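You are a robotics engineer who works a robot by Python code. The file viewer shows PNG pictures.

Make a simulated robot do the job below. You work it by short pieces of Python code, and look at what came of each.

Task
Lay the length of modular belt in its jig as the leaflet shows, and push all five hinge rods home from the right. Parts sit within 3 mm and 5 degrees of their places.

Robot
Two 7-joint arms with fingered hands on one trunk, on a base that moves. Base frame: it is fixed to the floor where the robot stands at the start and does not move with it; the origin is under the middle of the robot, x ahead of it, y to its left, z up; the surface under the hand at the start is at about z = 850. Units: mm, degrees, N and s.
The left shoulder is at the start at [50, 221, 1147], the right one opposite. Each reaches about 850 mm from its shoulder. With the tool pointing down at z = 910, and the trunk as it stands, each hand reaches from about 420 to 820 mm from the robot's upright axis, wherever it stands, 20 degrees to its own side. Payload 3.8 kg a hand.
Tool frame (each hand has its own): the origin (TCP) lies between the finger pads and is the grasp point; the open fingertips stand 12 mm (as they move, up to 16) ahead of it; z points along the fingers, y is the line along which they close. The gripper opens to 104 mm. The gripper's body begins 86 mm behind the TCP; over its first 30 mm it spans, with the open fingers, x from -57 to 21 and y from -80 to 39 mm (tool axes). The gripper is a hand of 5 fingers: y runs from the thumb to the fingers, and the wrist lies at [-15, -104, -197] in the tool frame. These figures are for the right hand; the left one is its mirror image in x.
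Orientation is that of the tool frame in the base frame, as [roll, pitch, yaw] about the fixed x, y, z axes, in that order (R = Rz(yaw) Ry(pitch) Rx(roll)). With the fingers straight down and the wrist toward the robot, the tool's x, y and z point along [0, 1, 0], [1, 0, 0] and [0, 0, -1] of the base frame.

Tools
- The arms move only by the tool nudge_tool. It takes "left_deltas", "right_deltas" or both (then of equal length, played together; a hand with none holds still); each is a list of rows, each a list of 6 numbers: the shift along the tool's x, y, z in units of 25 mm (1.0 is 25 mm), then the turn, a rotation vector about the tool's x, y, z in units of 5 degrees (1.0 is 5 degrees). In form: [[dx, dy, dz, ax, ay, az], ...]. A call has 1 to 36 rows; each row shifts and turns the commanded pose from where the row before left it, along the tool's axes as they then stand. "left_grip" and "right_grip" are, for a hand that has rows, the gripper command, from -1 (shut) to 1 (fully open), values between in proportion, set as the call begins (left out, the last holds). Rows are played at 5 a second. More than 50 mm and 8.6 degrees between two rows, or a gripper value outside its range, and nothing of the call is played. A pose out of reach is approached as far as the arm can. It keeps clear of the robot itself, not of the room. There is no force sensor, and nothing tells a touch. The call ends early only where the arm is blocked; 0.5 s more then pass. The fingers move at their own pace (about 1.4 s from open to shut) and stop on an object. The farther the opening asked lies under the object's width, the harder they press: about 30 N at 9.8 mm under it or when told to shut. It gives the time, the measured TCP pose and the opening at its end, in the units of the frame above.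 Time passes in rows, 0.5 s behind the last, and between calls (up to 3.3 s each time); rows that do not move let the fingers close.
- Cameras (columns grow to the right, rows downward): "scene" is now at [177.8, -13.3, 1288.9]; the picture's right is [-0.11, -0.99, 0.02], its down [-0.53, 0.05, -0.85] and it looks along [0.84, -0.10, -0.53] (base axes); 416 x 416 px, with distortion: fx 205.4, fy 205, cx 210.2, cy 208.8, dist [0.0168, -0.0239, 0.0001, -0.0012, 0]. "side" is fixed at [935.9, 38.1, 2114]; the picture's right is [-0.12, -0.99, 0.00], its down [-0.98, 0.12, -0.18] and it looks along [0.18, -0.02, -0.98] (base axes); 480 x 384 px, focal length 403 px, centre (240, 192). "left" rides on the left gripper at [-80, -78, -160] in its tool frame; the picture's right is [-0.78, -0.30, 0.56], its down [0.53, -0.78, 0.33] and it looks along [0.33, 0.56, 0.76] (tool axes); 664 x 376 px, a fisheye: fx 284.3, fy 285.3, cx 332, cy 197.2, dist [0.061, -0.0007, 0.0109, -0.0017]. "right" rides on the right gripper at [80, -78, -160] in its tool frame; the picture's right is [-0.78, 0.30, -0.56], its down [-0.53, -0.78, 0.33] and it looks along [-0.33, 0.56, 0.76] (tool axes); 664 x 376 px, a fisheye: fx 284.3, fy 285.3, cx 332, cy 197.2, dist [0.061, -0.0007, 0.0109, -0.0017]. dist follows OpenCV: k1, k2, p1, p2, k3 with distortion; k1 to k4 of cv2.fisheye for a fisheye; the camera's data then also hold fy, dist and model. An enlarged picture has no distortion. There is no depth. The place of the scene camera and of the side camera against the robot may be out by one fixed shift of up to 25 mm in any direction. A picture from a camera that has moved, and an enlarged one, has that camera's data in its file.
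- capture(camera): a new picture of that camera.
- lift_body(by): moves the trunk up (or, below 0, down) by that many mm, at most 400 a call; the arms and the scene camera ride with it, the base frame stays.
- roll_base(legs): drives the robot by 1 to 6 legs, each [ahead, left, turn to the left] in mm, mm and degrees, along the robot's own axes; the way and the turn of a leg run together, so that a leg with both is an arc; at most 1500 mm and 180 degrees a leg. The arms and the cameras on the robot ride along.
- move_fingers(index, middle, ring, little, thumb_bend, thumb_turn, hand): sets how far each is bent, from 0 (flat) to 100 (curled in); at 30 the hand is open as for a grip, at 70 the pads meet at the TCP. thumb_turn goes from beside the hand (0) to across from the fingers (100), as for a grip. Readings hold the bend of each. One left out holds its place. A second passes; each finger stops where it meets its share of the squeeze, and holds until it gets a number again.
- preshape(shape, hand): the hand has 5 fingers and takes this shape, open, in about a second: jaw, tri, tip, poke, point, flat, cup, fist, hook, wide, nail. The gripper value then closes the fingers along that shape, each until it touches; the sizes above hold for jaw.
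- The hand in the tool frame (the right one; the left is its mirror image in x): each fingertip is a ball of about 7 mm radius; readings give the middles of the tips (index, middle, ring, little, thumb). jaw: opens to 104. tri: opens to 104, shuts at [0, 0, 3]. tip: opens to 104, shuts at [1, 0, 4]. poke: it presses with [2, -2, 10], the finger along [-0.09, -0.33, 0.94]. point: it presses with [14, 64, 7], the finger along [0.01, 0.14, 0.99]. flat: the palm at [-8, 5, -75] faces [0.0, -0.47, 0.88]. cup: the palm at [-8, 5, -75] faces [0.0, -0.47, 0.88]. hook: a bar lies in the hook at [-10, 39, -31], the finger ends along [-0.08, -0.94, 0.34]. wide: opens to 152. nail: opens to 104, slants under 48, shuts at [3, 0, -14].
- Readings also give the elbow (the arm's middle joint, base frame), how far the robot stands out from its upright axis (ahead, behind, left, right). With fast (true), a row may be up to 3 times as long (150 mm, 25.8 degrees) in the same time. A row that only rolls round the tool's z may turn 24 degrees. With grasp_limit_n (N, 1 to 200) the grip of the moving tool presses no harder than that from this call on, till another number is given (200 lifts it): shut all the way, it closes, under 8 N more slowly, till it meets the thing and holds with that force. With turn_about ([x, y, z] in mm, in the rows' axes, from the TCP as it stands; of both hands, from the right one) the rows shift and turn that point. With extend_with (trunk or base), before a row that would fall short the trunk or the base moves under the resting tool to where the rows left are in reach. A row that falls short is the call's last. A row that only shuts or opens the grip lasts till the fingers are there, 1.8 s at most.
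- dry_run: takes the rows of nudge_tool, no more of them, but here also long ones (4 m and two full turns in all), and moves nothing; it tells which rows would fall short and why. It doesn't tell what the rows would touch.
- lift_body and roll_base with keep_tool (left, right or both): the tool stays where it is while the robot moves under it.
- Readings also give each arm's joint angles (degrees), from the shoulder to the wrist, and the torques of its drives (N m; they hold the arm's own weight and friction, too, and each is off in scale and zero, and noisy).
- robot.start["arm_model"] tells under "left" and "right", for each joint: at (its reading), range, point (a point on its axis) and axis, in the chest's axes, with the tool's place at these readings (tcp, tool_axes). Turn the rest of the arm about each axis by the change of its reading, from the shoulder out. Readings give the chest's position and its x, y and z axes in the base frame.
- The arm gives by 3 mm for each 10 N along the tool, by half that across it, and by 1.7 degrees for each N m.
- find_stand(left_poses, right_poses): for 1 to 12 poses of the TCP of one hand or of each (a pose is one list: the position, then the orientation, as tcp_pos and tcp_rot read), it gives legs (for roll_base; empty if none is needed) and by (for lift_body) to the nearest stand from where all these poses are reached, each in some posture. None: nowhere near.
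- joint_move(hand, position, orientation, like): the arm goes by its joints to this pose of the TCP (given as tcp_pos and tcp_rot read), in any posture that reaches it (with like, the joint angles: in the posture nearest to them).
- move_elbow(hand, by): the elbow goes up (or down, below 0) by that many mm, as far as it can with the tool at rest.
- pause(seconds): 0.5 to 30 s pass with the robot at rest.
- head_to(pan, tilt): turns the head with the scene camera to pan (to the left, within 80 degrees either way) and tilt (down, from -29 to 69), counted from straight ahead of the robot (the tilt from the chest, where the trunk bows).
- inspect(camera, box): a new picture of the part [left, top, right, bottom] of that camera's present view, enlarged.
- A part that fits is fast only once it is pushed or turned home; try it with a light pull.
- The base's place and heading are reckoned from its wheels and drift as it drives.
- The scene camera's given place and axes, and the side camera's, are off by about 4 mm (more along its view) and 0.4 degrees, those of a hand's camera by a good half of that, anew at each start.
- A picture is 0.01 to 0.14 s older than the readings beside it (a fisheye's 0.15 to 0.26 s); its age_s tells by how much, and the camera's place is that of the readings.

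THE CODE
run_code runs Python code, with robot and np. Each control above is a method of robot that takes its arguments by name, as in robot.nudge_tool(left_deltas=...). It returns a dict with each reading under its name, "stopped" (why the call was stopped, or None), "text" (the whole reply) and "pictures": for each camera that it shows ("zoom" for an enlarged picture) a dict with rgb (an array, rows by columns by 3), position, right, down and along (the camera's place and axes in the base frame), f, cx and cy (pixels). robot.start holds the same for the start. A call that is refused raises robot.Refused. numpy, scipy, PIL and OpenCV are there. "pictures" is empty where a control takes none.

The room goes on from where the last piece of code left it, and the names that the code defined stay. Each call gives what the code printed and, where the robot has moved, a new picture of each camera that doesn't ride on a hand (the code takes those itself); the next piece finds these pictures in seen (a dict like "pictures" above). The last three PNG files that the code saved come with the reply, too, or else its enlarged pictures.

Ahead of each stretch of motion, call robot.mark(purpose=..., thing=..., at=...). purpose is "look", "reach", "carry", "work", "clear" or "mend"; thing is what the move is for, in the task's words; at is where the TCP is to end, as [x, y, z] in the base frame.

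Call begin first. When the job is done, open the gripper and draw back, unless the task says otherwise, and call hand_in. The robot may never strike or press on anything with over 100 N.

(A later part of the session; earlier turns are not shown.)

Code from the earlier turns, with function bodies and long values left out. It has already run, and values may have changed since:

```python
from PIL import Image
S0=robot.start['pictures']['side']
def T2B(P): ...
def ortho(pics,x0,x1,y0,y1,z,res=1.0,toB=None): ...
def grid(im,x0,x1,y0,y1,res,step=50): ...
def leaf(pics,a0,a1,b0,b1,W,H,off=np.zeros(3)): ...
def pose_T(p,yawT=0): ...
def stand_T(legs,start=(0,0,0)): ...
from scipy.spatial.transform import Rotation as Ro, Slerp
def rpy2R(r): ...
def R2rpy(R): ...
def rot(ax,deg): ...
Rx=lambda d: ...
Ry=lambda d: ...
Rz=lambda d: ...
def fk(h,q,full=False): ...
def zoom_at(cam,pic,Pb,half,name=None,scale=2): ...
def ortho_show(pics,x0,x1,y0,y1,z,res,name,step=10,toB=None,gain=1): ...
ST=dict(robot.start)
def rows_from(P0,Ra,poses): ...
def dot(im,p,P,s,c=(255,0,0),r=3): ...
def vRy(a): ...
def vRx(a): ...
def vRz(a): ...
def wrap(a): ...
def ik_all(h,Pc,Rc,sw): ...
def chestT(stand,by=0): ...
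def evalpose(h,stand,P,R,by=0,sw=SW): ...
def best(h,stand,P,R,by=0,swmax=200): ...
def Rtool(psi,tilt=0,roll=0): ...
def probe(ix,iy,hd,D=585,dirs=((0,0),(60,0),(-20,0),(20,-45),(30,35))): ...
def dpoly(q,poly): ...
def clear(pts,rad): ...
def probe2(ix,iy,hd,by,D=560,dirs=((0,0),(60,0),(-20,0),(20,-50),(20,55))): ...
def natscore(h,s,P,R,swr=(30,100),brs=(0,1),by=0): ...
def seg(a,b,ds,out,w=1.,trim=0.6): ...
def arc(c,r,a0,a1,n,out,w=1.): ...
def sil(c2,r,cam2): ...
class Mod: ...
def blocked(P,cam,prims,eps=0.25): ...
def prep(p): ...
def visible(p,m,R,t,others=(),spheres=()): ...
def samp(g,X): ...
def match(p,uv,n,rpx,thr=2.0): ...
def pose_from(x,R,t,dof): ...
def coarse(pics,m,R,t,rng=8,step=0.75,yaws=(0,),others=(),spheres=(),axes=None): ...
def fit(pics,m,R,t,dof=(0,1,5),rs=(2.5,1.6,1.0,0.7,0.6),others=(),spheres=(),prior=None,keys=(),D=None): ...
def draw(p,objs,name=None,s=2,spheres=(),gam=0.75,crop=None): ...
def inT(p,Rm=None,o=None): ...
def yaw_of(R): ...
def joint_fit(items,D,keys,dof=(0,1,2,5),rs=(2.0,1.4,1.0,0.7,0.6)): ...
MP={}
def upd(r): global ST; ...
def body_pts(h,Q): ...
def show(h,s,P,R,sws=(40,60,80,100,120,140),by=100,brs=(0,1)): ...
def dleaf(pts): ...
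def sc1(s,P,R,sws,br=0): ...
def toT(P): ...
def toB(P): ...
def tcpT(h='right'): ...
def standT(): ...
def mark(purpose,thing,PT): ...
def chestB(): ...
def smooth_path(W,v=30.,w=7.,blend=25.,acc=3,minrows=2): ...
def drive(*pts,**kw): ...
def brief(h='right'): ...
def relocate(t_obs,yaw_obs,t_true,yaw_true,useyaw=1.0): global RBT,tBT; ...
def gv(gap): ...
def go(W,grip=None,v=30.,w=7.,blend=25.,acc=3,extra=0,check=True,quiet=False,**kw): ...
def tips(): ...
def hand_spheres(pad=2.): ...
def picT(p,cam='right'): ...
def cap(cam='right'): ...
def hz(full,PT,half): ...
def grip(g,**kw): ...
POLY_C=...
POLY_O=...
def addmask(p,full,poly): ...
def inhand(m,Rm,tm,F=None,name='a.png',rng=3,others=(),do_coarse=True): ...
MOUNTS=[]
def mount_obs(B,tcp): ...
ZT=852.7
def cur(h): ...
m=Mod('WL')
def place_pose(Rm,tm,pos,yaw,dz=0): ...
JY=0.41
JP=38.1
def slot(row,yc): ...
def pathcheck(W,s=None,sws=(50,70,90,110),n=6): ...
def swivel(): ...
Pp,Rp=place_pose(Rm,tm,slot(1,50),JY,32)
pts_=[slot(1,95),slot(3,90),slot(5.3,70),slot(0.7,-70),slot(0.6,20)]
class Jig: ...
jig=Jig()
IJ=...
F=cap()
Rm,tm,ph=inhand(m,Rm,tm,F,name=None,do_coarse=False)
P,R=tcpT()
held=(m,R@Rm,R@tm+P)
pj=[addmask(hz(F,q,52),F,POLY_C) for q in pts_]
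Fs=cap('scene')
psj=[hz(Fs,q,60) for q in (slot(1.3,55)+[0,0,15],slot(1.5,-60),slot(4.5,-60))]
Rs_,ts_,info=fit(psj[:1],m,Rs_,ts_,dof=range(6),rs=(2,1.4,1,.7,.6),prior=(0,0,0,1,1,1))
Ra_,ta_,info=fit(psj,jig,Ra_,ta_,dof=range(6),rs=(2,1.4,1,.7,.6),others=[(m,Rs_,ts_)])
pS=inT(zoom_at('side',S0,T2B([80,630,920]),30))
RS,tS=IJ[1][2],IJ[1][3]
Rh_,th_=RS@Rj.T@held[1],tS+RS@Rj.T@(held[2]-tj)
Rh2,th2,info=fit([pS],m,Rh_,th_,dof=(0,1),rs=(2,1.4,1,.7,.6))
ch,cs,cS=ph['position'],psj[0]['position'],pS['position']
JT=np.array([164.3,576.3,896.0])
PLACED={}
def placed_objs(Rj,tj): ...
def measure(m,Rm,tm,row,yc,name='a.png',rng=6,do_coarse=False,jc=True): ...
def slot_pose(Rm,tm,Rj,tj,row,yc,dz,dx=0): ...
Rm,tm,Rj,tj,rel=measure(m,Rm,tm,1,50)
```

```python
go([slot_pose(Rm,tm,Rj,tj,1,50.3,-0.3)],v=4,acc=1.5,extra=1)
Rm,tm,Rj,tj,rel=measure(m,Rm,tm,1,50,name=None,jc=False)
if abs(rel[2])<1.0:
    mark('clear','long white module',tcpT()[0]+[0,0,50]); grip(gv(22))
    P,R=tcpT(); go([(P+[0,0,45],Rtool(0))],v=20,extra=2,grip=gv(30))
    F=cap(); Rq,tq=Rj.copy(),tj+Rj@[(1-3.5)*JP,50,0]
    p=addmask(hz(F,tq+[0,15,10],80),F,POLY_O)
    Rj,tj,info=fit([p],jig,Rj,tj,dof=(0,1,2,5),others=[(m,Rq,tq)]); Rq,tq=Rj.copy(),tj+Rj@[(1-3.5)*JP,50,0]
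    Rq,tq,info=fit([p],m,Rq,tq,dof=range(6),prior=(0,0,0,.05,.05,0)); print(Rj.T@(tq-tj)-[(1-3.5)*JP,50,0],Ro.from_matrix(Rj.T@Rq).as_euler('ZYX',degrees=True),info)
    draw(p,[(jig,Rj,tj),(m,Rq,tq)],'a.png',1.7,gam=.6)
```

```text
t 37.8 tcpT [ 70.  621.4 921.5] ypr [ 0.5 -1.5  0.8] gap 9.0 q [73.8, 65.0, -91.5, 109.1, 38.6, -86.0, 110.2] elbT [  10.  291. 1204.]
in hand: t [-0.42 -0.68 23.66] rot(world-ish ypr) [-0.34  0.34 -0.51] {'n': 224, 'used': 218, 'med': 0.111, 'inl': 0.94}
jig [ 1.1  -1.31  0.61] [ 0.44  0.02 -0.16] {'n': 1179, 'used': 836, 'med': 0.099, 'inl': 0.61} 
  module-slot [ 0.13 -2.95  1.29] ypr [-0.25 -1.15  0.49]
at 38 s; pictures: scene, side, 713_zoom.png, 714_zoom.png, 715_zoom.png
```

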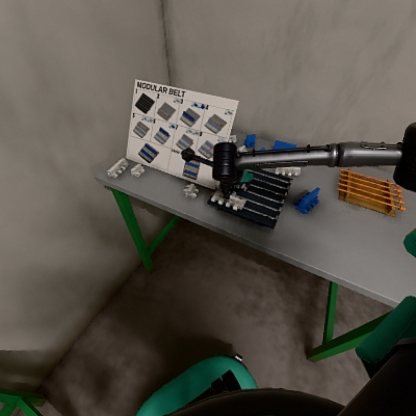

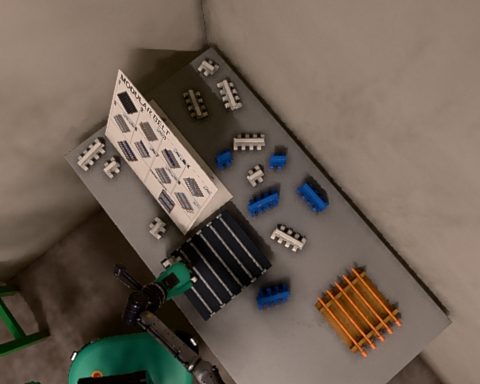

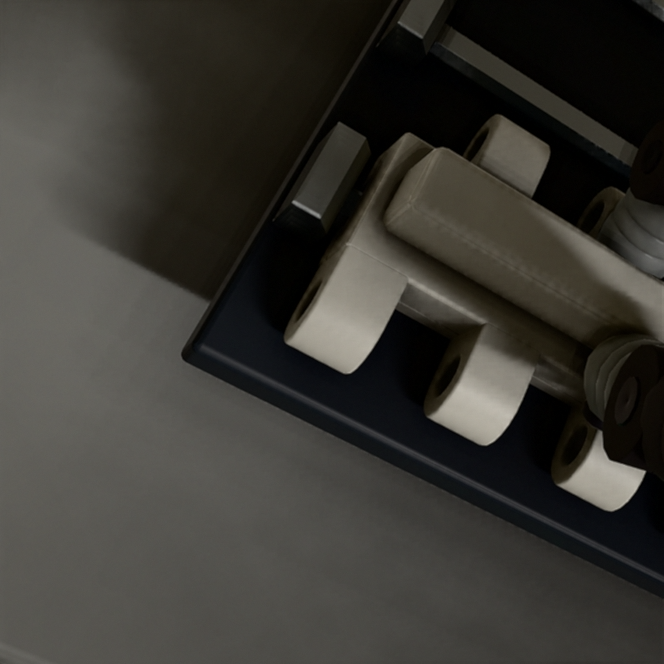

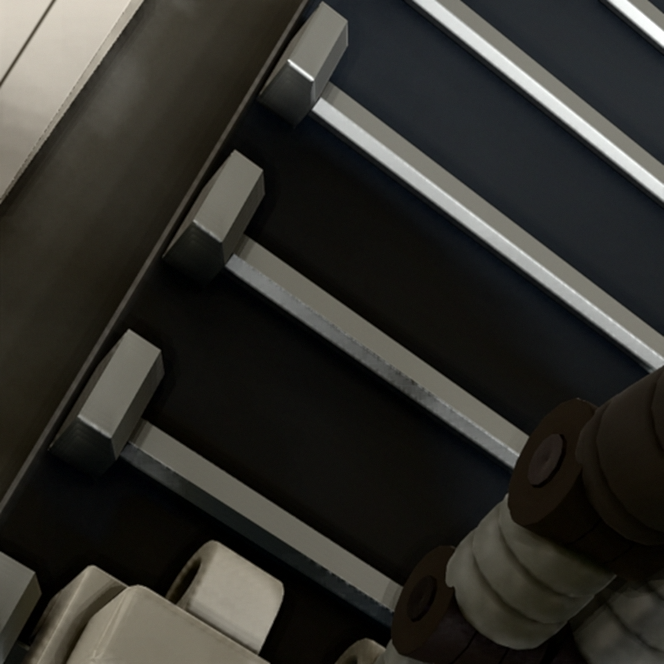

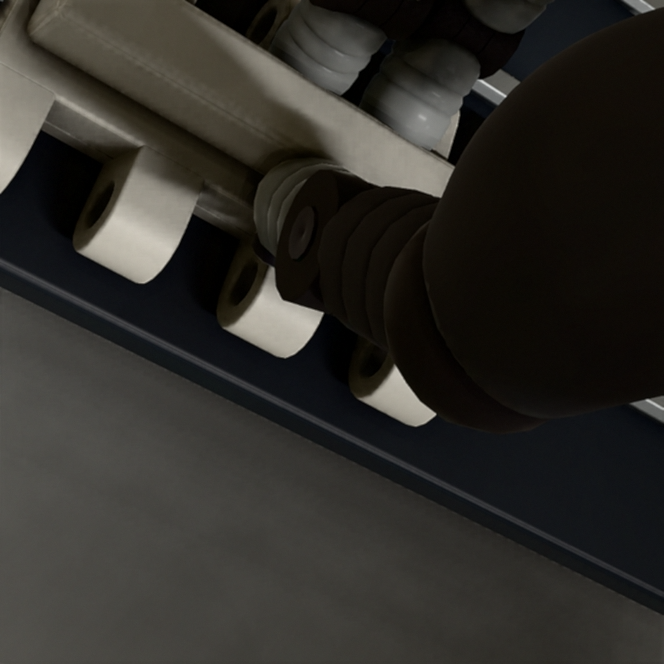

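```python
print(ST['right_tcp_pos'],toT(ST['right_tcp_pos']),ST['right_joint torques'])
Rm,tm,Rj,tj,rel=measure(m,Rm,tm,1,50)
Fs=cap('scene'); p=hz(Fs,slot(1.3,55)+[0,0,5],60)
Ra_,ta_,info=fit([p]+[hz(Fs,slot(1.5,-60),60)],jig,Ra_,ta_,dof=range(6),rs=(2,1.4,1,.7,.6),others=[(m,Ra_,ta_+Ra_@[-95.25,48,0])]); print(info)
Rs_,ts_=coarse([p],m,Ra_,ta_+Ra_@[-95.25,48,0.5],rng=4,step=.6); Rs_,ts_,info=fit([p],m,Rs_,ts_,dof=range(6),rs=(2,1.4,1,.7,.6),prior=(0,0,0,.1,.1,.1)); print(Ra_.T@(ts_-ta_)-[-95.25,50,0],Ro.from_matrix(Ra_.T@Rs_).as_euler('ZYX',degrees=True),info)
draw(p,[(jig,Ra_,ta_),(m,Rs_,ts_)],'b.png',3,gam=.6);
```

```text
[955.0, 209.6, 920.7] [ 70.09 622.96 920.7 ] [8.31, -0.05, 5.63, 0.85, -0.5, -0.2, -0.02]
in hand: t [-0.48 -0.61 23.82] rot(world-ish ypr) [-0.35  0.29 -0.43] {'n': 224, 'used': 220, 'med': 0.107, 'inl': 0.97}
jig [ 1.18 -3.15  0.26] [0.47 0.02 0.08] {'n': 1189, 'used': 1156, 'med': 0.051, 'inl': 0.91} 
  module-slot [ 0.16 -1.12  1.28] ypr [-0.29 -1.2   0.33]
{'n': 1426, 'used': 1184, 'med': 0.178, 'inl': 0.61}
[-1.43 -1.59  2.23] [-0.11 -0.29  0.27] {'n': 352, 'used': 324, 'med': 0.077, 'inl': 0.79}
at 38 s; pictures: a.png, b.png
```

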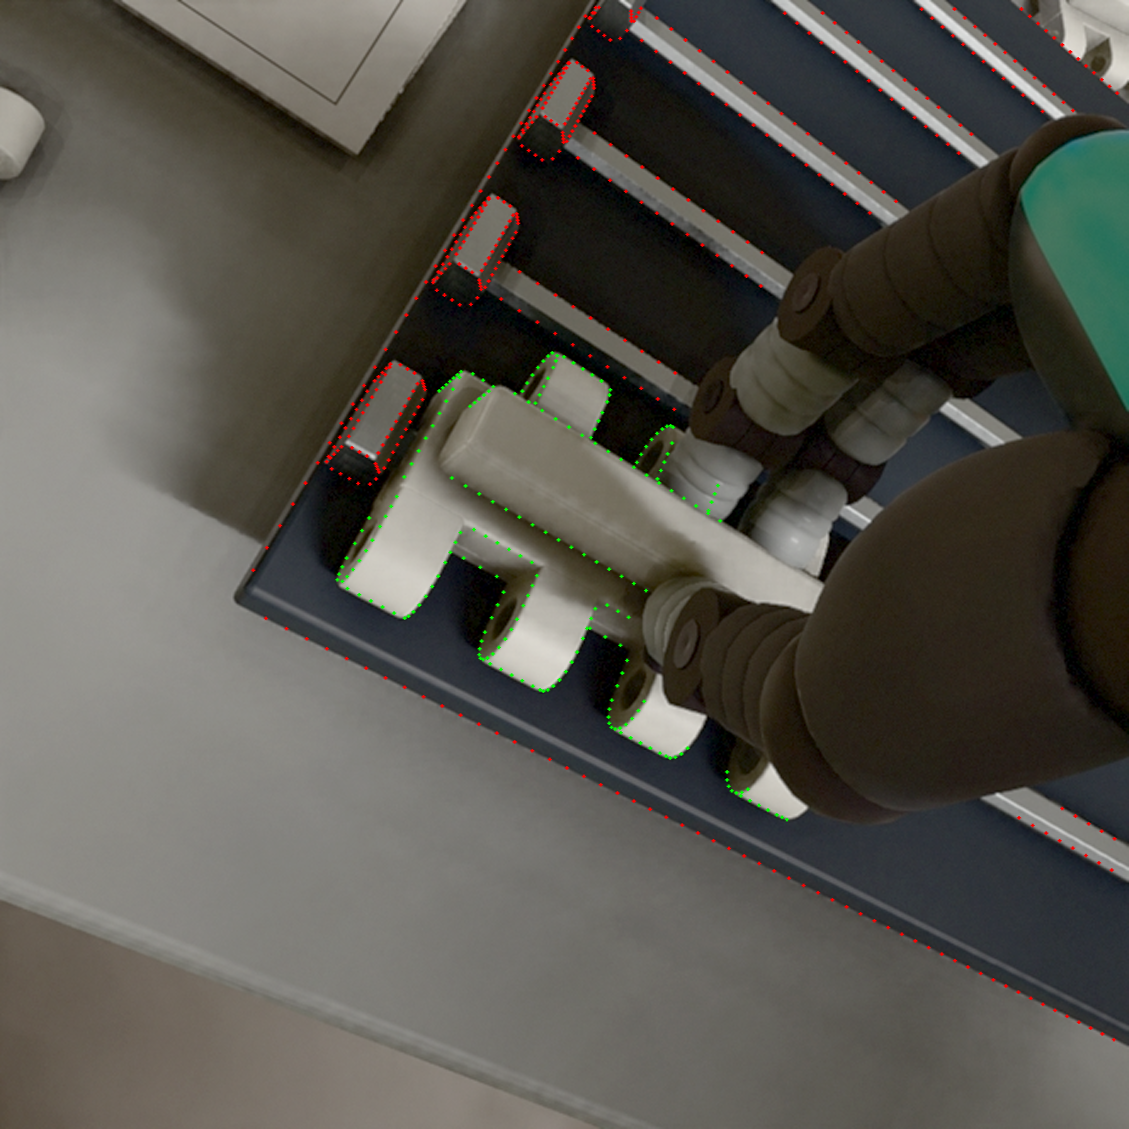

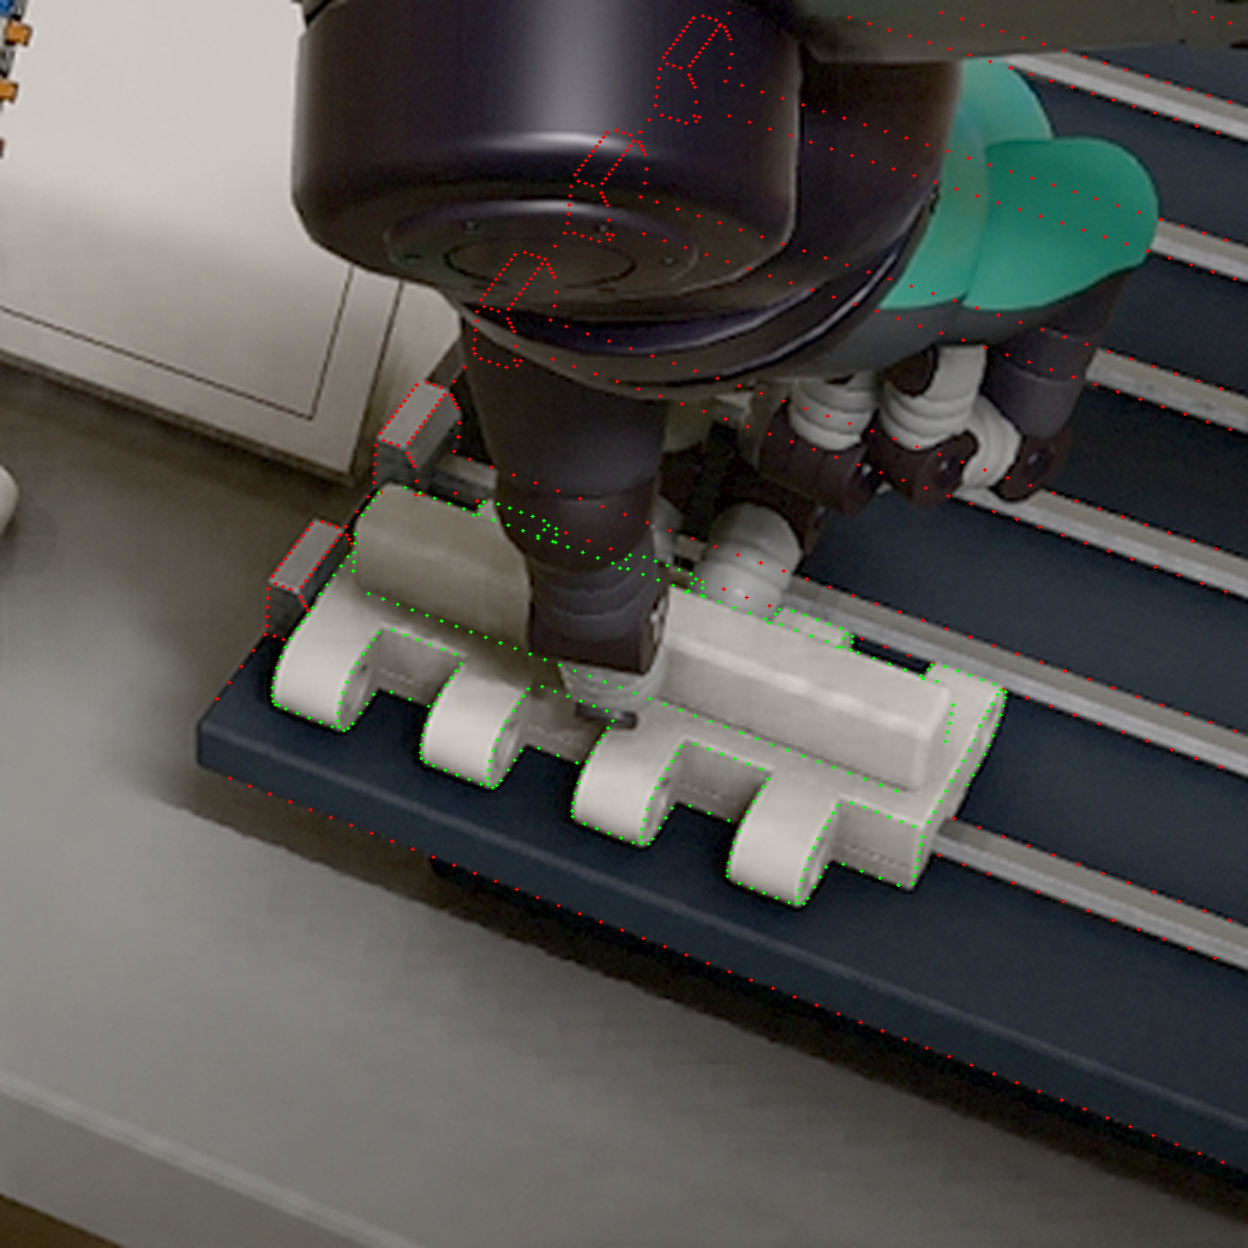

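```python
def shift(d,n=2,extra=2,**kw):
    P,R=tcpT(); rows=[[*(R.T@np.array(d,float)/25/n),0,0,0]]*n+[[0]*6]*extra
    r=upd(robot.nudge_tool(right_deltas=[[float(x) for x in q] for q in rows],**kw)); brief(); return r
shift([0,1.4,-0.3])
Rm,tm,Rj,tj,rel=measure(m,Rm,tm,1,50,name=None); print(ST['right_joint torques'])
```

```text
t 38.7 tcpT [ 68.7 625.4 920.5] ypr [ 0.5 -1.4  0.8] gap 9.3 q [73.8, 64.6, -91.4, 108.7, 38.8, -86.0, 110.0] elbT [   8.  293. 1203.]
in hand: t [-0.77 -1.03 23.6 ] rot(world-ish ypr) [ 0.08  1.3  -0.62] {'n': 223, 'used': 218, 'med': 0.12, 'inl': 0.92}
jig [-0.8 -0.5  0.1] [0.43 0.09 0.02] {'n': 1167, 'used': 1131, 'med': 0.047, 'inl': 0.91} 
  module-slot [ 0.39 -0.13  0.61] ypr [ 0.12 -0.17  0.16]
[8.13, -0.57, 5.4, 1.0, -0.6, -0.14, 0.05]
at 39 s; pictures: scene, side, 734_zoom.png, 735_zoom.png, 736_zoom.png
```

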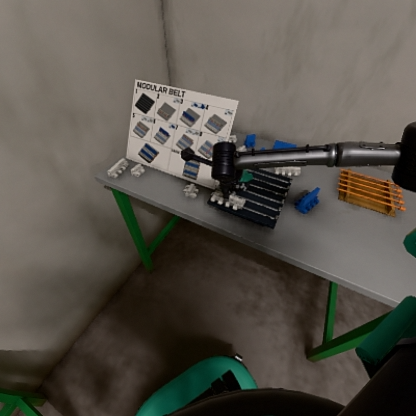

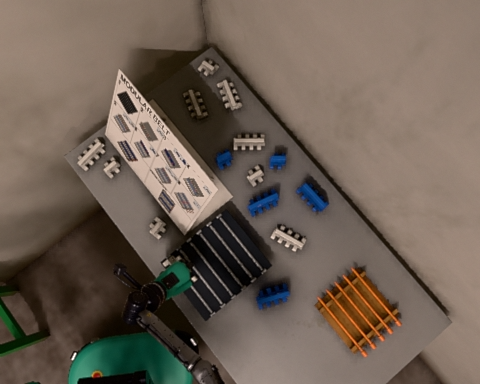

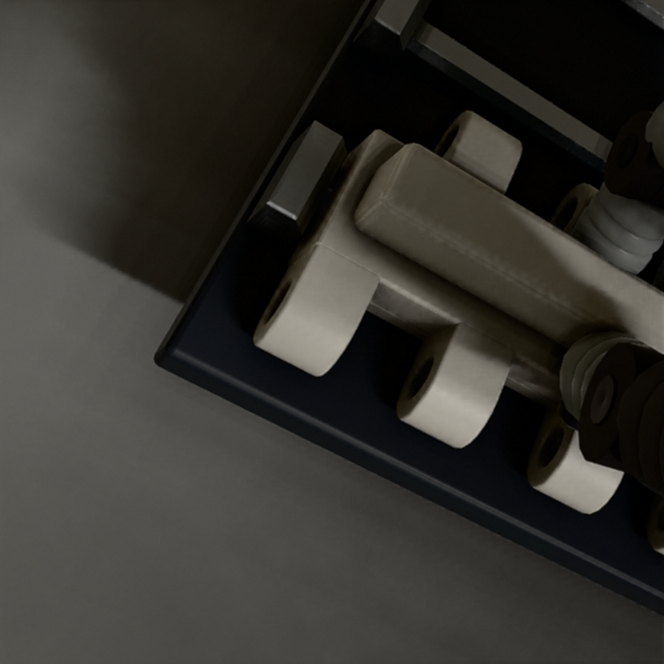

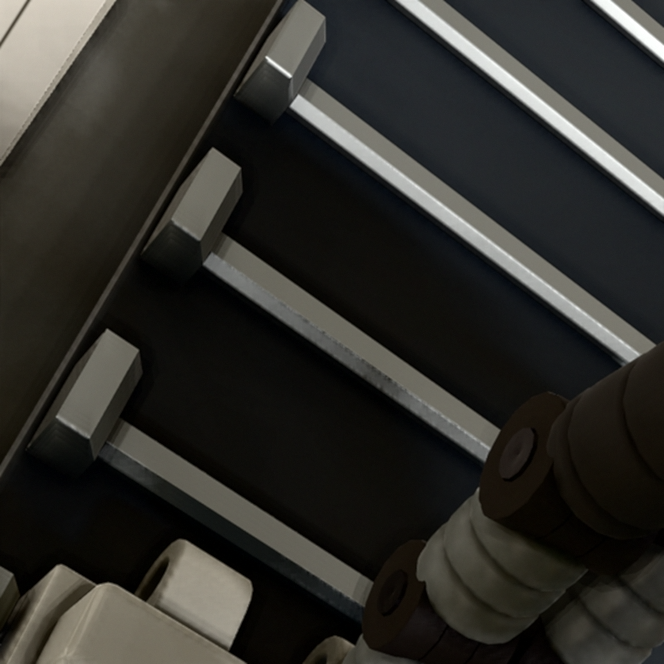

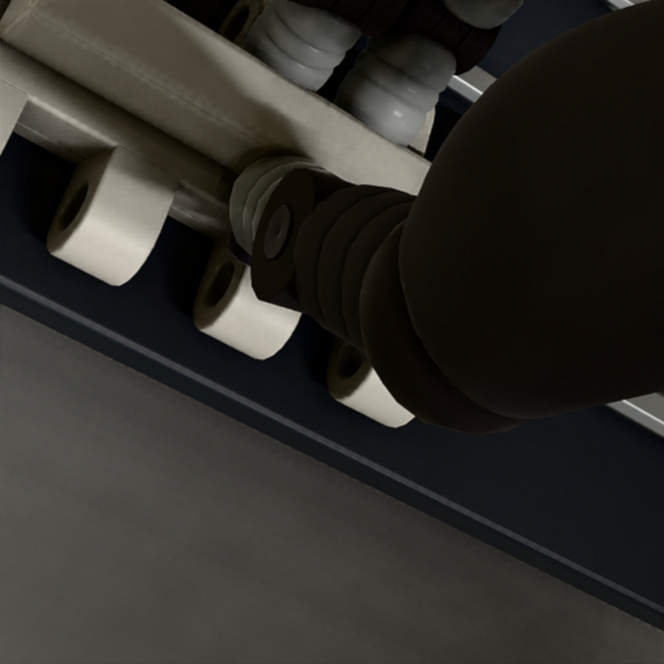

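```python
PLACED['r1L']=(m,np.eye(3),np.array([(1-3.5)*JP,50,0.6])); del MP['WL5']
def drivecheck(s1,q=None,n=8,held=None):
    q=np.array(ST['right_joint angles']) if q is None else q; s0=np.array(standT()); s1=np.array(list(s1)+[s0[2]])[:3]
    pts,rad,E,W=body_pts('right',q[None]); P,R=fk('right',q); ex=[P+R@np.array(v,float) for v in ((0,0,0),(0,45,-25),(-35,30,-35),(0,-30,-30),(45,0,15),(-45,0,15))]
    pts=np.r_[pts[0],ex]; rad=np.r_[rad,18,18,20,16,28,28]; out=[]
    for f in np.linspace(0,1,n+1):
        cp,cr=chestT(s0+(s1-s0)*f,100); a,b,c=clear(pts@cr.T+cp,rad); out.append((round(a),round(b)))
    print('drive clearance (leaflet, wall):',out); return min(min(o) for o in out)
def relpose(P,R,s_to,s_now=None):
    s_now=s_now or standT(); d=Rz(s_now[2]-s_to[2]); return d@(np.array(P,float)-[s_to[0],s_to[1],0])+[s_now[0],s_now[1],0],d@R
def relocate_jig(Rj,tj): relocate(tj,yaw_of(Rj),JT,JY,0.5)
relocate_jig(Rj,tj)
S2=(-330,600,standT()[2]); t,ps_=MP['WL6']; ps_+=180
Ph,Rh=relpose([t[0],t[1],965],Rtool(ps_),S2); P,R=tcpT()
W=[(P+[0,0,50],R),(np.array([20,720,985]),Rtool(30)),(Ph,Rh)]
pathcheck([(P,R)]+W,sws=(70,85,100),n=3); show('right',S2,[t[0],t[1],877],Rtool(ps_),sws=(70,85,100),brs=(0,))
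mark('clear','long white module',P+[0,0,50]); grip(gv(22))
mark('reach','long white module',[t[0],t[1],877])
go(W,grip=gv(30),v=35,w=7.5)
drivecheck(S2)
```

```text
[ 70. 626. 937.] sw70 jm 18 lf 125 | sw85 jm 24 lf 125 | sw100 jm 31 lf 125 wall 509 [ 62.  64. -75. 110.  36. -91. 105.]
[ 70. 626. 954.] sw70 jm 16 lf 132 | sw85 jm 22 lf 132 | sw100 jm 30 lf 132 wall 509 [ 65.  65. -75. 111.  38. -93. 104.]
[ 70. 626. 971.] sw70 jm 14 lf 139 | sw85 jm 21 lf 139 | sw100 jm 29 lf 139 wall 509 [ 67.  66. -75. 112.  39. -94. 103.]
[ 53. 657. 975.] sw70 jm 18 lf 141 | sw85 jm 25 lf 141 | sw100 jm 33 lf 141 wall 493 [ 70.  63. -78. 111.  40. -90.  97.]
[ 37. 689. 980.] sw70 jm 23 lf 149 | sw85 jm 29 lf 149 | sw100 jm 34 lf 149 wall 478 [ 73.  60. -80. 110.  41. -86.  90.]
[ 20. 720. 985.] sw70 jm 27 lf 155 | sw85 jm 34 lf 155 | sw100 jm 37 lf 155 wall 464 [ 75.  56. -81. 107.  43. -81.  82.]
[-15. 780. 978.] sw70 jm 41 lf 175 | sw85 jm 44 lf 175 | sw100 jm 41 lf 175 wall 424 [ 77.  50. -83. 100.  47. -67.  62.]
[-49. 839. 972.] sw70 jm 53 lf 200 | sw85 jm 56 lf 200 | sw100 jm 43 lf 200 wall 363 [ 79.  41. -84.  88.  60. -54.  35.]
[-84. 899. 965.] sw70 jm 49 lf 230 | sw85 jm 51 lf 230 | sw100 jm 45 lf 230 wall 299 [ 80.  28. -85.  67.  83. -48.  -4.]
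   sw 70.0 br 0 [ 65.  22. -71.  58.  71. -46. -12.] jm 45 leaf 57 wall 100 self 155 [  75.  674. 1129.]
   sw 85.0 br 0 [ 73.  23. -87.  58.  83. -40. -10.] jm 46 leaf 57 wall 100 self 166 [  86.  680. 1159.]
   sw 100.0 br 0 [  81.   22. -103.   58.   96.  -33.  -10.] jm 44 leaf 57 wall 100 self 171 [  89.  689. 1189.]
gap 24.6 [[9.1, 18.2, 3.8], [-9.0, 16.1, 3.0]] [0.6, -20.4, 3.7] [61.0, 62.0, 96.0, 97.0, 60.0, 100.0] t 40.2
t 44.3 tcpT [-84.4 896.7 962.9] ypr [99.8  0.1  0.3] gap 32.3 q [80.9, 28.2, -86.3, 66.8, 84.0, -47.3, -4.2] elbT [ -42.  471. 1196.]
drive clearance (leaflet, wall): [(170, 281), (154, 256), (137, 231), (121, 206), (105, 181), (89, 156), (73, 131), (57, 107), (40, 82)]
at 44 s; pictures: scene, side
```

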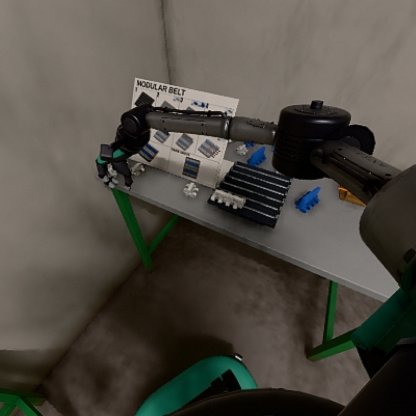

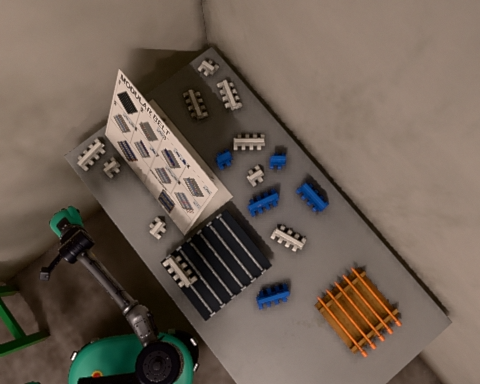

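```python
RS,tS=IJ[1][2],IJ[1][3]
def slotJ(key): return SLOTS[key]
def sidecheck(name='b.png',keys=None):
    pics=[inT(zoom_at('side',S0,T2B([x,y,915]),32)) for x in (95,165,235) for y in (520,630)]
    for k in (keys or PLACED):
        mm,Rr,tr=PLACED[k]; oth=[(a,RS@b,tS+RS@c) for kk,(a,b,c) in PLACED.items() if kk!=k]
        R1,t1,info=fit(pics,mm,RS@Rr,tS+RS@tr,dof=(0,1,5),others=oth,rs=(2,1.4,1,.7,.6))
        tr1=RS.T@(t1-tS); row=int(k[1]); yc=round(tr[1]/25)*25
        print(k,'dx %.2f dy %.2f yaw %.2f'%(tr1[0]-(row-3.5)*JP,tr1[1]-yc,yaw_of(RS.T@R1)),info['inl'])
        if info['inl']>0.5: PLACED[k]=(mm,Rz(yaw_of(RS.T@R1)),np.array([tr1[0],tr1[1],0.6]))
    if name: Image.fromarray(ortho(pics,-135,135,-150,120,14,0.25,lambda P:P@RS.T+tS)).save(name)
sidecheck()
def look_mod(n,name='a.png',rng=10,reloc=True):
    t,ps_=MP[n]; t=np.array([t[0],t[1],ZT]); m=Mod(n[:2]); F=cap(); addmask(F,F,POLY_O)
    R,t1=coarse([F],m,Rz(ps_),t,rng=rng,step=1.,yaws=(-1.5,0,1.5)); p=addmask(hz(F,t1+[0,0,14 if n[0]=='W' else 25],62 if n[1]=='L' else 48),F,POLY_O)
    R,t1=coarse([p],m,R,t1,rng=3,step=0.6); R,t1,info=fit([p],m,R,t1,dof=(0,1,2,5),rs=(3,2,1.4,1,0.7,0.6))
    print(n,'offset',(t1-t).round(2),'yaw',round(yaw_of(R)-ps_,2),info)
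    if name: draw(p,[(m,R,t1)],name,1.5)
    if reloc and info['inl']>0.55: relocate(t1,yaw_of(R),t,ps_,0.5); return m,t[:2].tolist()+[t1[2]],ps_+0.5*wrap(yaw_of(R)-ps_),info
    return m,t1,yaw_of(R),info
drive(S2); upd(robot.pause(seconds=0.5)); brief()
m,t1,y1,info=look_mod('WL6')
```

```text
r1L dx -0.04 dy 0.44 yaw 0.25 0.69
drive [[248.0, -19.0, 0.0]] -> [-327.7  610.3   58. ] t 47.3
t 47.8 tcpT [  65.1 1102.8  962.7] ypr [99.9  0.1  0.4] gap 32.3 q [80.8, 28.2, -86.3, 66.8, 84.0, -47.4, -4.2] elbT [ 106.  676. 1197.]
WL6 offset [ 2.31 -0.13  0.  ] yaw -0.06 {'n': 373, 'used': 372, 'med': 0.087, 'inl': 0.91}
at 48 s; pictures: scene, side, b.png, a.png
```

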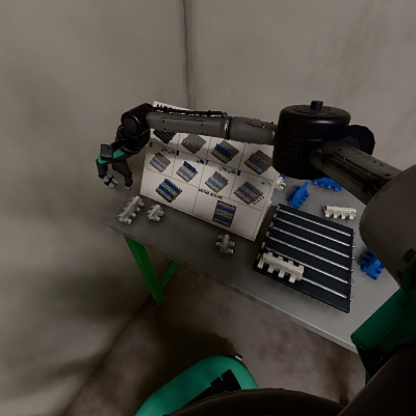

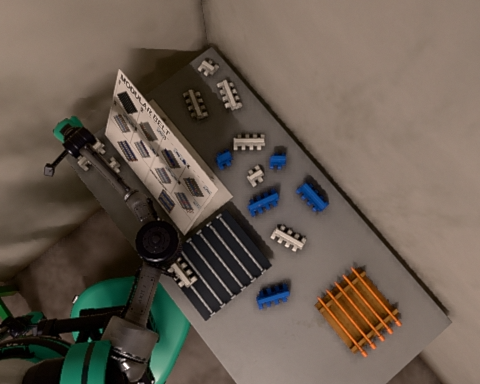

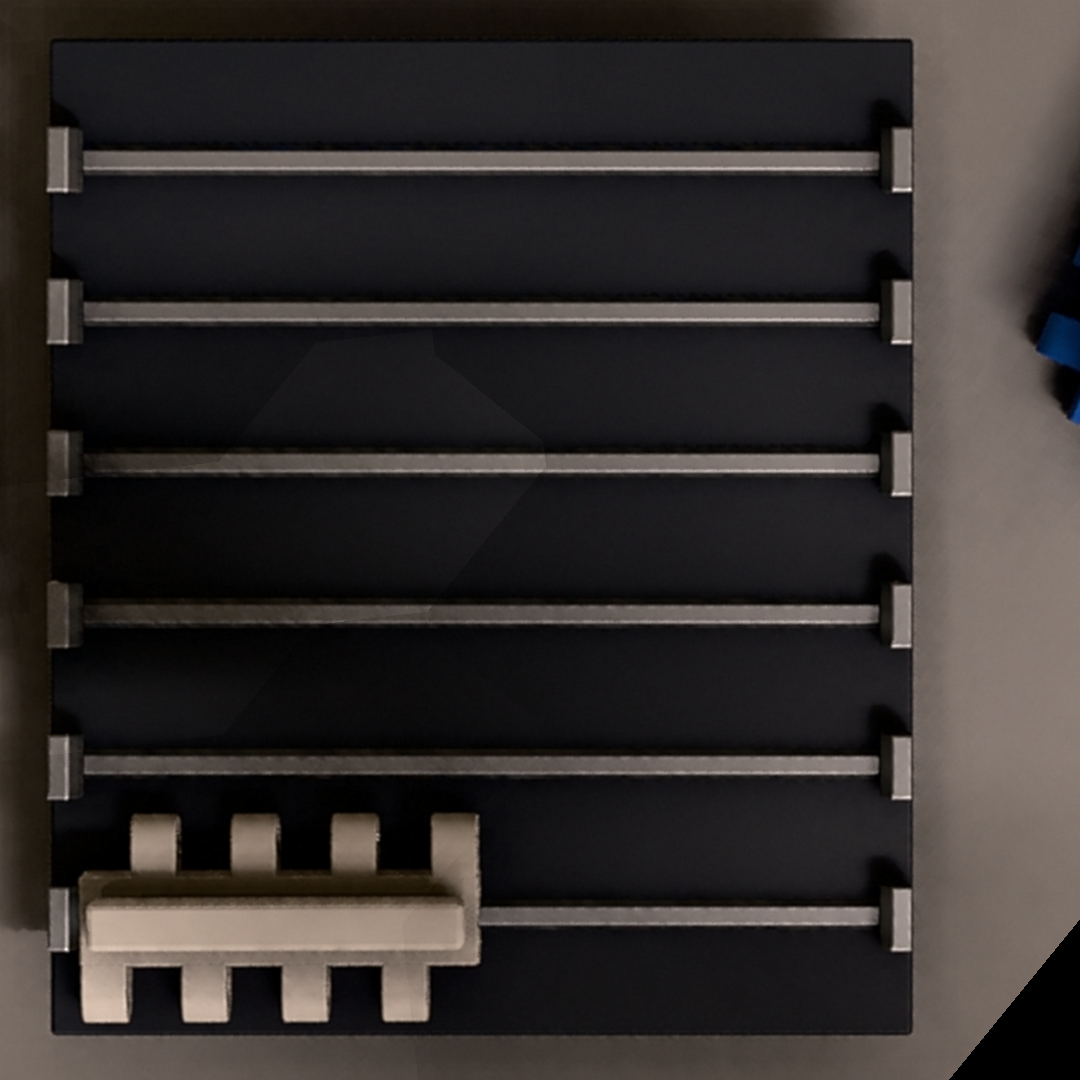

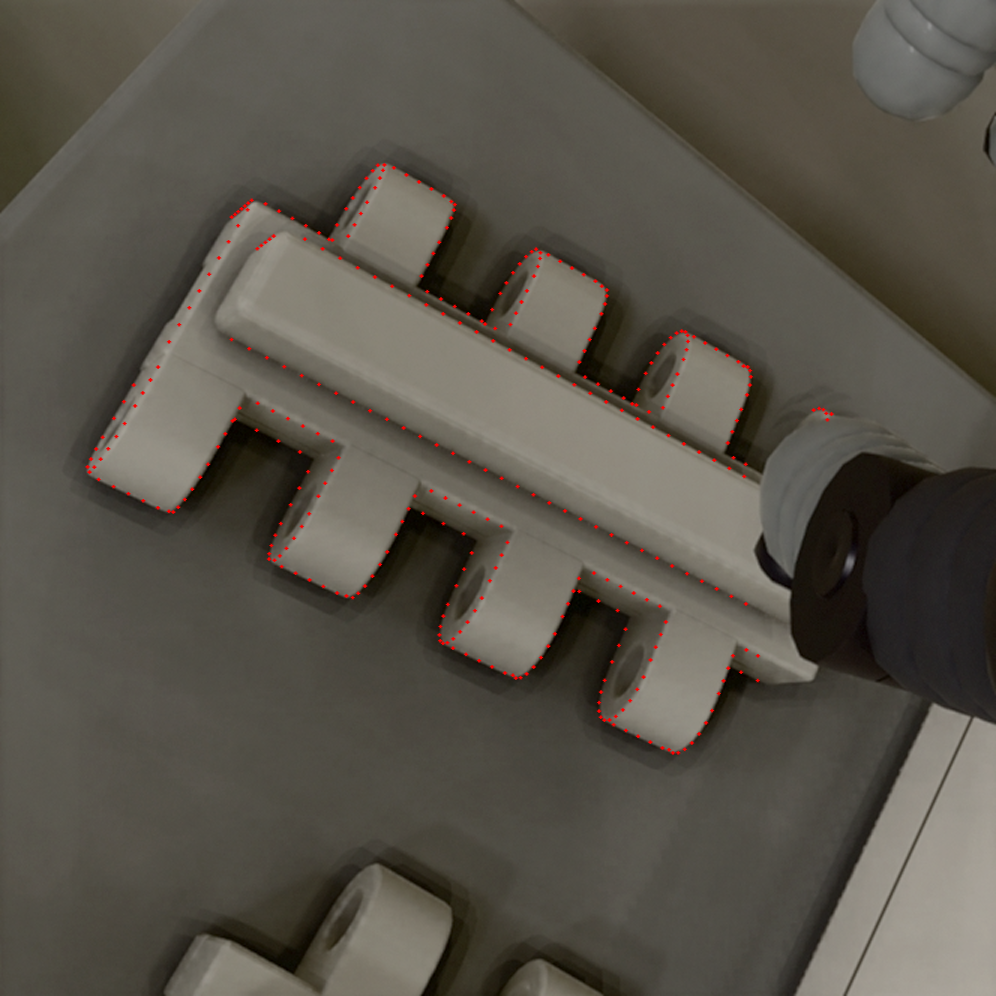

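```python
def pick(m,t1,psi,hgt,dx=0.,tilt=0.,roll=0.,lim=15,v=20,via=None):
    R=Rtool(psi,tilt,roll); P=np.array(t1,float)+[0,0,hgt]+Rz(psi)@[0,dx,0]
    W=([via] if via is not None else [])+[(P+[0,0,28],R),(P,R)]
    go(W,v=v,blend=14,acc=2.5,extra=1)
    P,R=tcpT(); Rm=R.T@Rz(psi); tm=R.T@(np.array(t1)-P); print('grasp offset in tool',tm.round(1))
    grip(-1,grasp_limit_n=lim); return Rm,tm
psi=y1+180; Rm,tm=pick(m,t1,psi,24.2)
mark('carry','long white module',slot(1,-50)+[0,0,24]); P,R=tcpT()
go([(P+[-3,0,90],R)],v=28)
S3=(-480,340,standT()[2]); drivecheck(S3)
Rm,tm,_=inhand(m,Rm,tm)
```

```text
t 49.6 tcpT [  62.7 1098.   876.3] ypr [99.8  0.1 -0.1] gap 32.3 q [72.3, 25.0, -86.4, 59.8, 81.8, -39.8, -8.9] elbT [  86.  681. 1157.]
grasp offset in tool [-1.7  0.2 23.6]
gap 24.9 [[8.6, 21.8, 4.0], [-9.1, 14.2, 4.7]] [0.9, -21.8, 3.2] [59.0, 65.0, 95.0, 96.0, 59.0, 100.0] t 50.5
t 52.4 tcpT [  59.3 1098.9  967.2] ypr [99.9  0.  -0. ] gap 0.0 q [80.7, 29.5, -85.4, 69.5, 82.0, -48.2, -2.3] elbT [ 111.  672. 1198.]
drive clearance (leaflet, wall): [(48, 74), (64, 108), (81, 141), (97, 175), (113, 209), (130, 243), (146, 276), (162, 310), (179, 344)]
in hand: t [-2.82  3.46 17.2 ] rot(world-ish ypr) [-3.23 -7.9  -8.24] {'n': 186, 'used': 54, 'med': 0.048, 'inl': 0.24}
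at 52 s; pictures: scene, side, a.png
```

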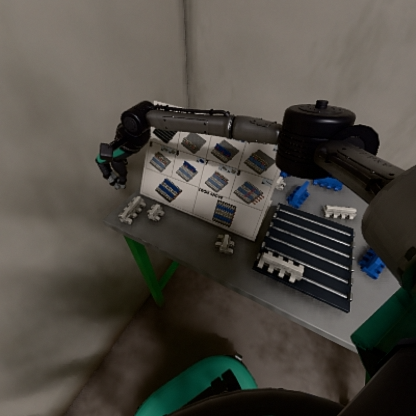

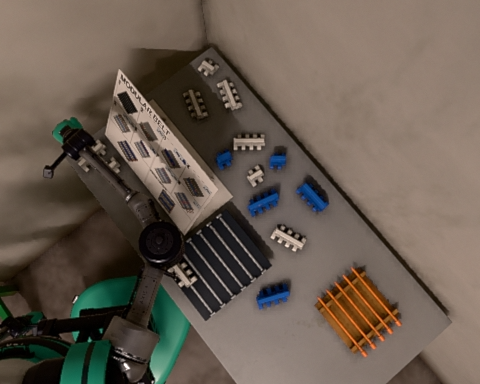

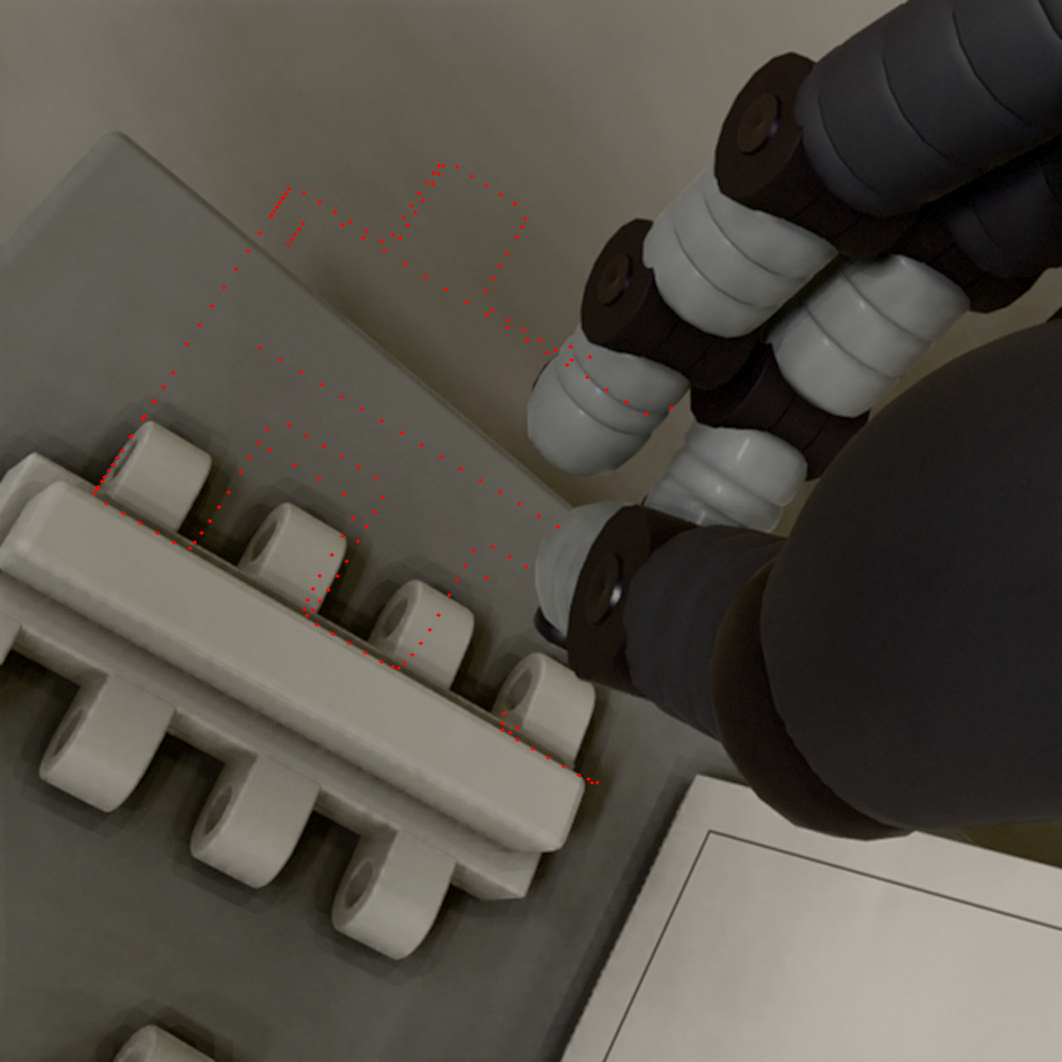

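```python
upd(robot.pause(seconds=0.5))
m,t1,y1,info=look_mod('WL6',reloc=False); print(t1,y1)
def seen_in_tool(m,Rm,tm,poly=POLY_O):
    F=cap(); P,R=tcpT(); R1,t1=R@Rm,R@tm+P
    p=addmask(hz(F,t1+R1@[0,8 if m.n==4 else 0,14 if m.kind[0]=='W' else 22],55 if m.n==4 else 42),F,poly)
    R1,t1=coarse([p],m,R1,t1,rng=3,step=.6,axes=np.array([p['right'],p['down']])); R1,t1,info=fit([p],m,R1,t1,dof=(0,1,2,5),rs=(2,1.4,1,.7,.5))
    return R1,t1,info,p
def pick(m,t1,psi,hgt,dx=0.,tilt=0.,roll=0.,lim=15,v=20,via=None,g=None,close=True,tol=(-0.9,1.3)):
    R=Rtool(psi,tilt,roll); off=np.array([0,0,hgt])+Rz(psi)@[0,dx,0]; P=np.array(t1,float)+off
    W=([via] if via is not None else [])+([(P+[0,0,28],R)] if tcpT()[0][2]>P[2]+40 else [])+[(P,R)]
    go(W,v=v,blend=14,acc=2.5,extra=2,grip=g)
    P,R=tcpT(); R1,t2,info,p=seen_in_tool(m,R.T@Rz(psi),R.T@(np.array(t1)-P)); e=Rz(psi).T@(P-t2-off); print('grasp error (across, along, up)',e.round(1),info)
    if info['inl']>0.5 and (e[2]<tol[0] or e[2]>tol[1] or abs(e[0])>2): shift(-Rz(psi)@(e*[1,0,1]),extra=0); e=e*[0,1,0]; P,R=tcpT(); t2=P-off-Rz(psi)@e
    Rm=R.T@R1; tm=R.T@(t2-P)
    if close:
        grip(-1,grasp_limit_n=lim)
        if not 6<ST['right_finger_gap']<13: raise RuntimeError('grasp not on the rib')
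    return Rm,tm
mark('mend','long white module',np.array(t1)+[0,0,25.5])
Rm,tm=pick(m,t1,y1+180,25.6,g=gv(27))
mark('carry','long white module',slot(1,-50)+[0,0,24]); P,R=tcpT()
go([(P+[-3,0,90],R)],v=28)
Rm,tm,_=inhand(m,Rm,tm)
```

```text
WL6 offset [-0.77 -4.   -0.29] yaw -1.41 {'n': 372, 'used': 370, 'med': 0.089, 'inl': 0.92}
[  63.61 1094.4   852.41] -81.7314775962876
t 54.9 tcpT [  64.3 1093.   876. ] ypr [98.2 -0.3  0.3] gap 26.9 q [72.6, 26.5, -87.5, 62.3, 79.9, -38.9, -4.7] elbT [  96.  676. 1158.]
grasp error (across, along, up) [ 0.2 -0.3 -1.2] {'n': 215, 'used': 213, 'med': 0.102, 'inl': 0.85}
t 55.8 tcpT [  64.8 1093.8  877.5] ypr [98.2 -0.1  0.2] gap 27.7 q [72.7, 26.6, -87.5, 62.5, 79.9, -39.0, -4.6] elbT [  96.  676. 1158.]
gap 7.1 [[9.7, 7.9, 3.9], [-8.4, 8.8, 4.5]] [0.0, -13.6, 2.2] [68.0, 68.0, 96.0, 97.0, 66.0, 100.0] t 57.1
t 58.7 tcpT [  61.1 1093.8  968.3] ypr [98.2 -0.2  0.2] gap 5.9 q [81.1, 30.9, -86.1, 71.7, 80.6, -47.7, 1.0] elbT [ 110.  668. 1200.]
in hand: t [-0.31 -2.26 25.38] rot(world-ish ypr) [ 2.07  1.02 -1.91] {'n': 237, 'used': 218, 'med': 0.142, 'inl': 0.84}
at 59 s; pictures: scene, side, a.png
```

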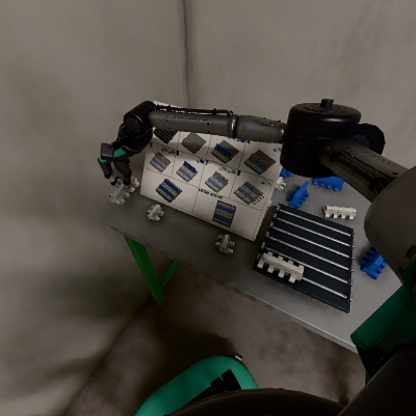

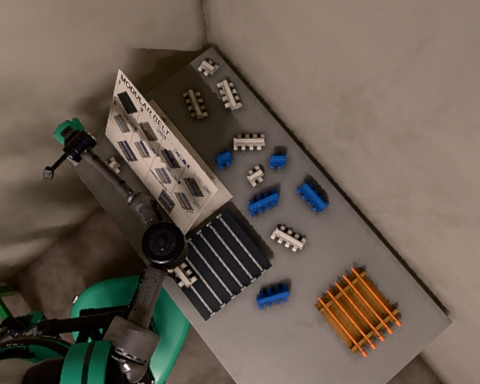

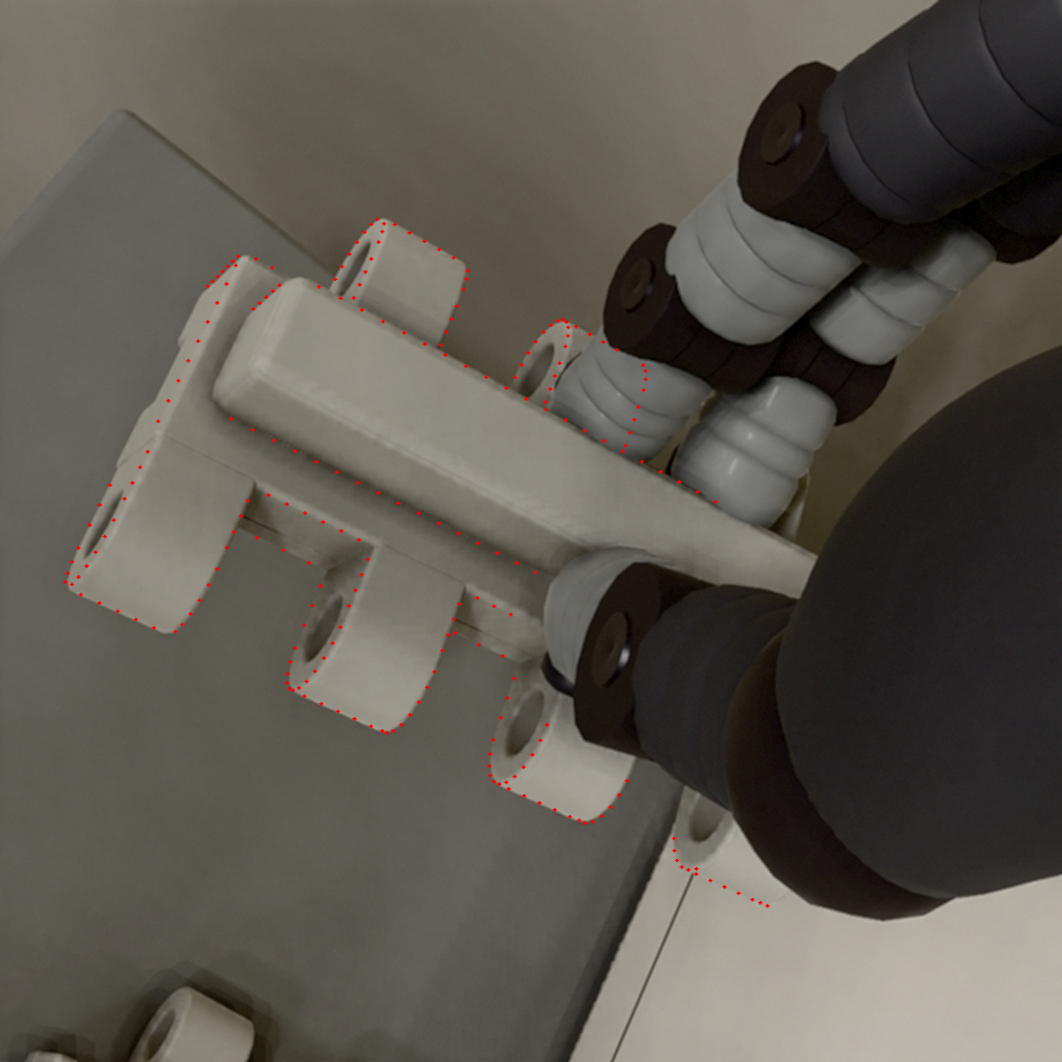

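```python
drive(S3[:2])
Pp,Rp=place_pose(Rm,tm,slot(1,-50),JY,32); P,R=tcpT()
go([([30,640,972],Rtool(25)),(Pp+[0,15,14],Rp),(Pp,Rp)],v=35,w=7.5,extra=2)
Rm,tm,Rj,tj,rel=measure(m,Rm,tm,1,-50,rng=8,do_coarse=True)
```

```text
drive [[-309.0, -15.0, 0.0]] -> [-482.7  326.6   58.3] t 61.5
t 65.4 tcpT [ 69.8 529.5 952.7] ypr [-1.8 -0.9  2.1] gap 5.5 q [74.5, 71.1, -87.4, 114.4, 41.5, -88.5, 109.0] elbT [   3.  192. 1217.]
in hand: t [-0.02 -2.51 25.36] rot(world-ish ypr) [ 0.16  1.36 -1.46] {'n': 249, 'used': 236, 'med': 0.123, 'inl': 0.9}
jig [-1.5  -4.85  0.04] [0.24 0.07 0.1 ] {'n': 879, 'used': 830, 'med': 0.078, 'inl': 0.8} 
  module-slot [-0.03  9.44 31.21] ypr [-1.87  0.36  0.49]
at 65 s; pictures: scene, side, a.png
```

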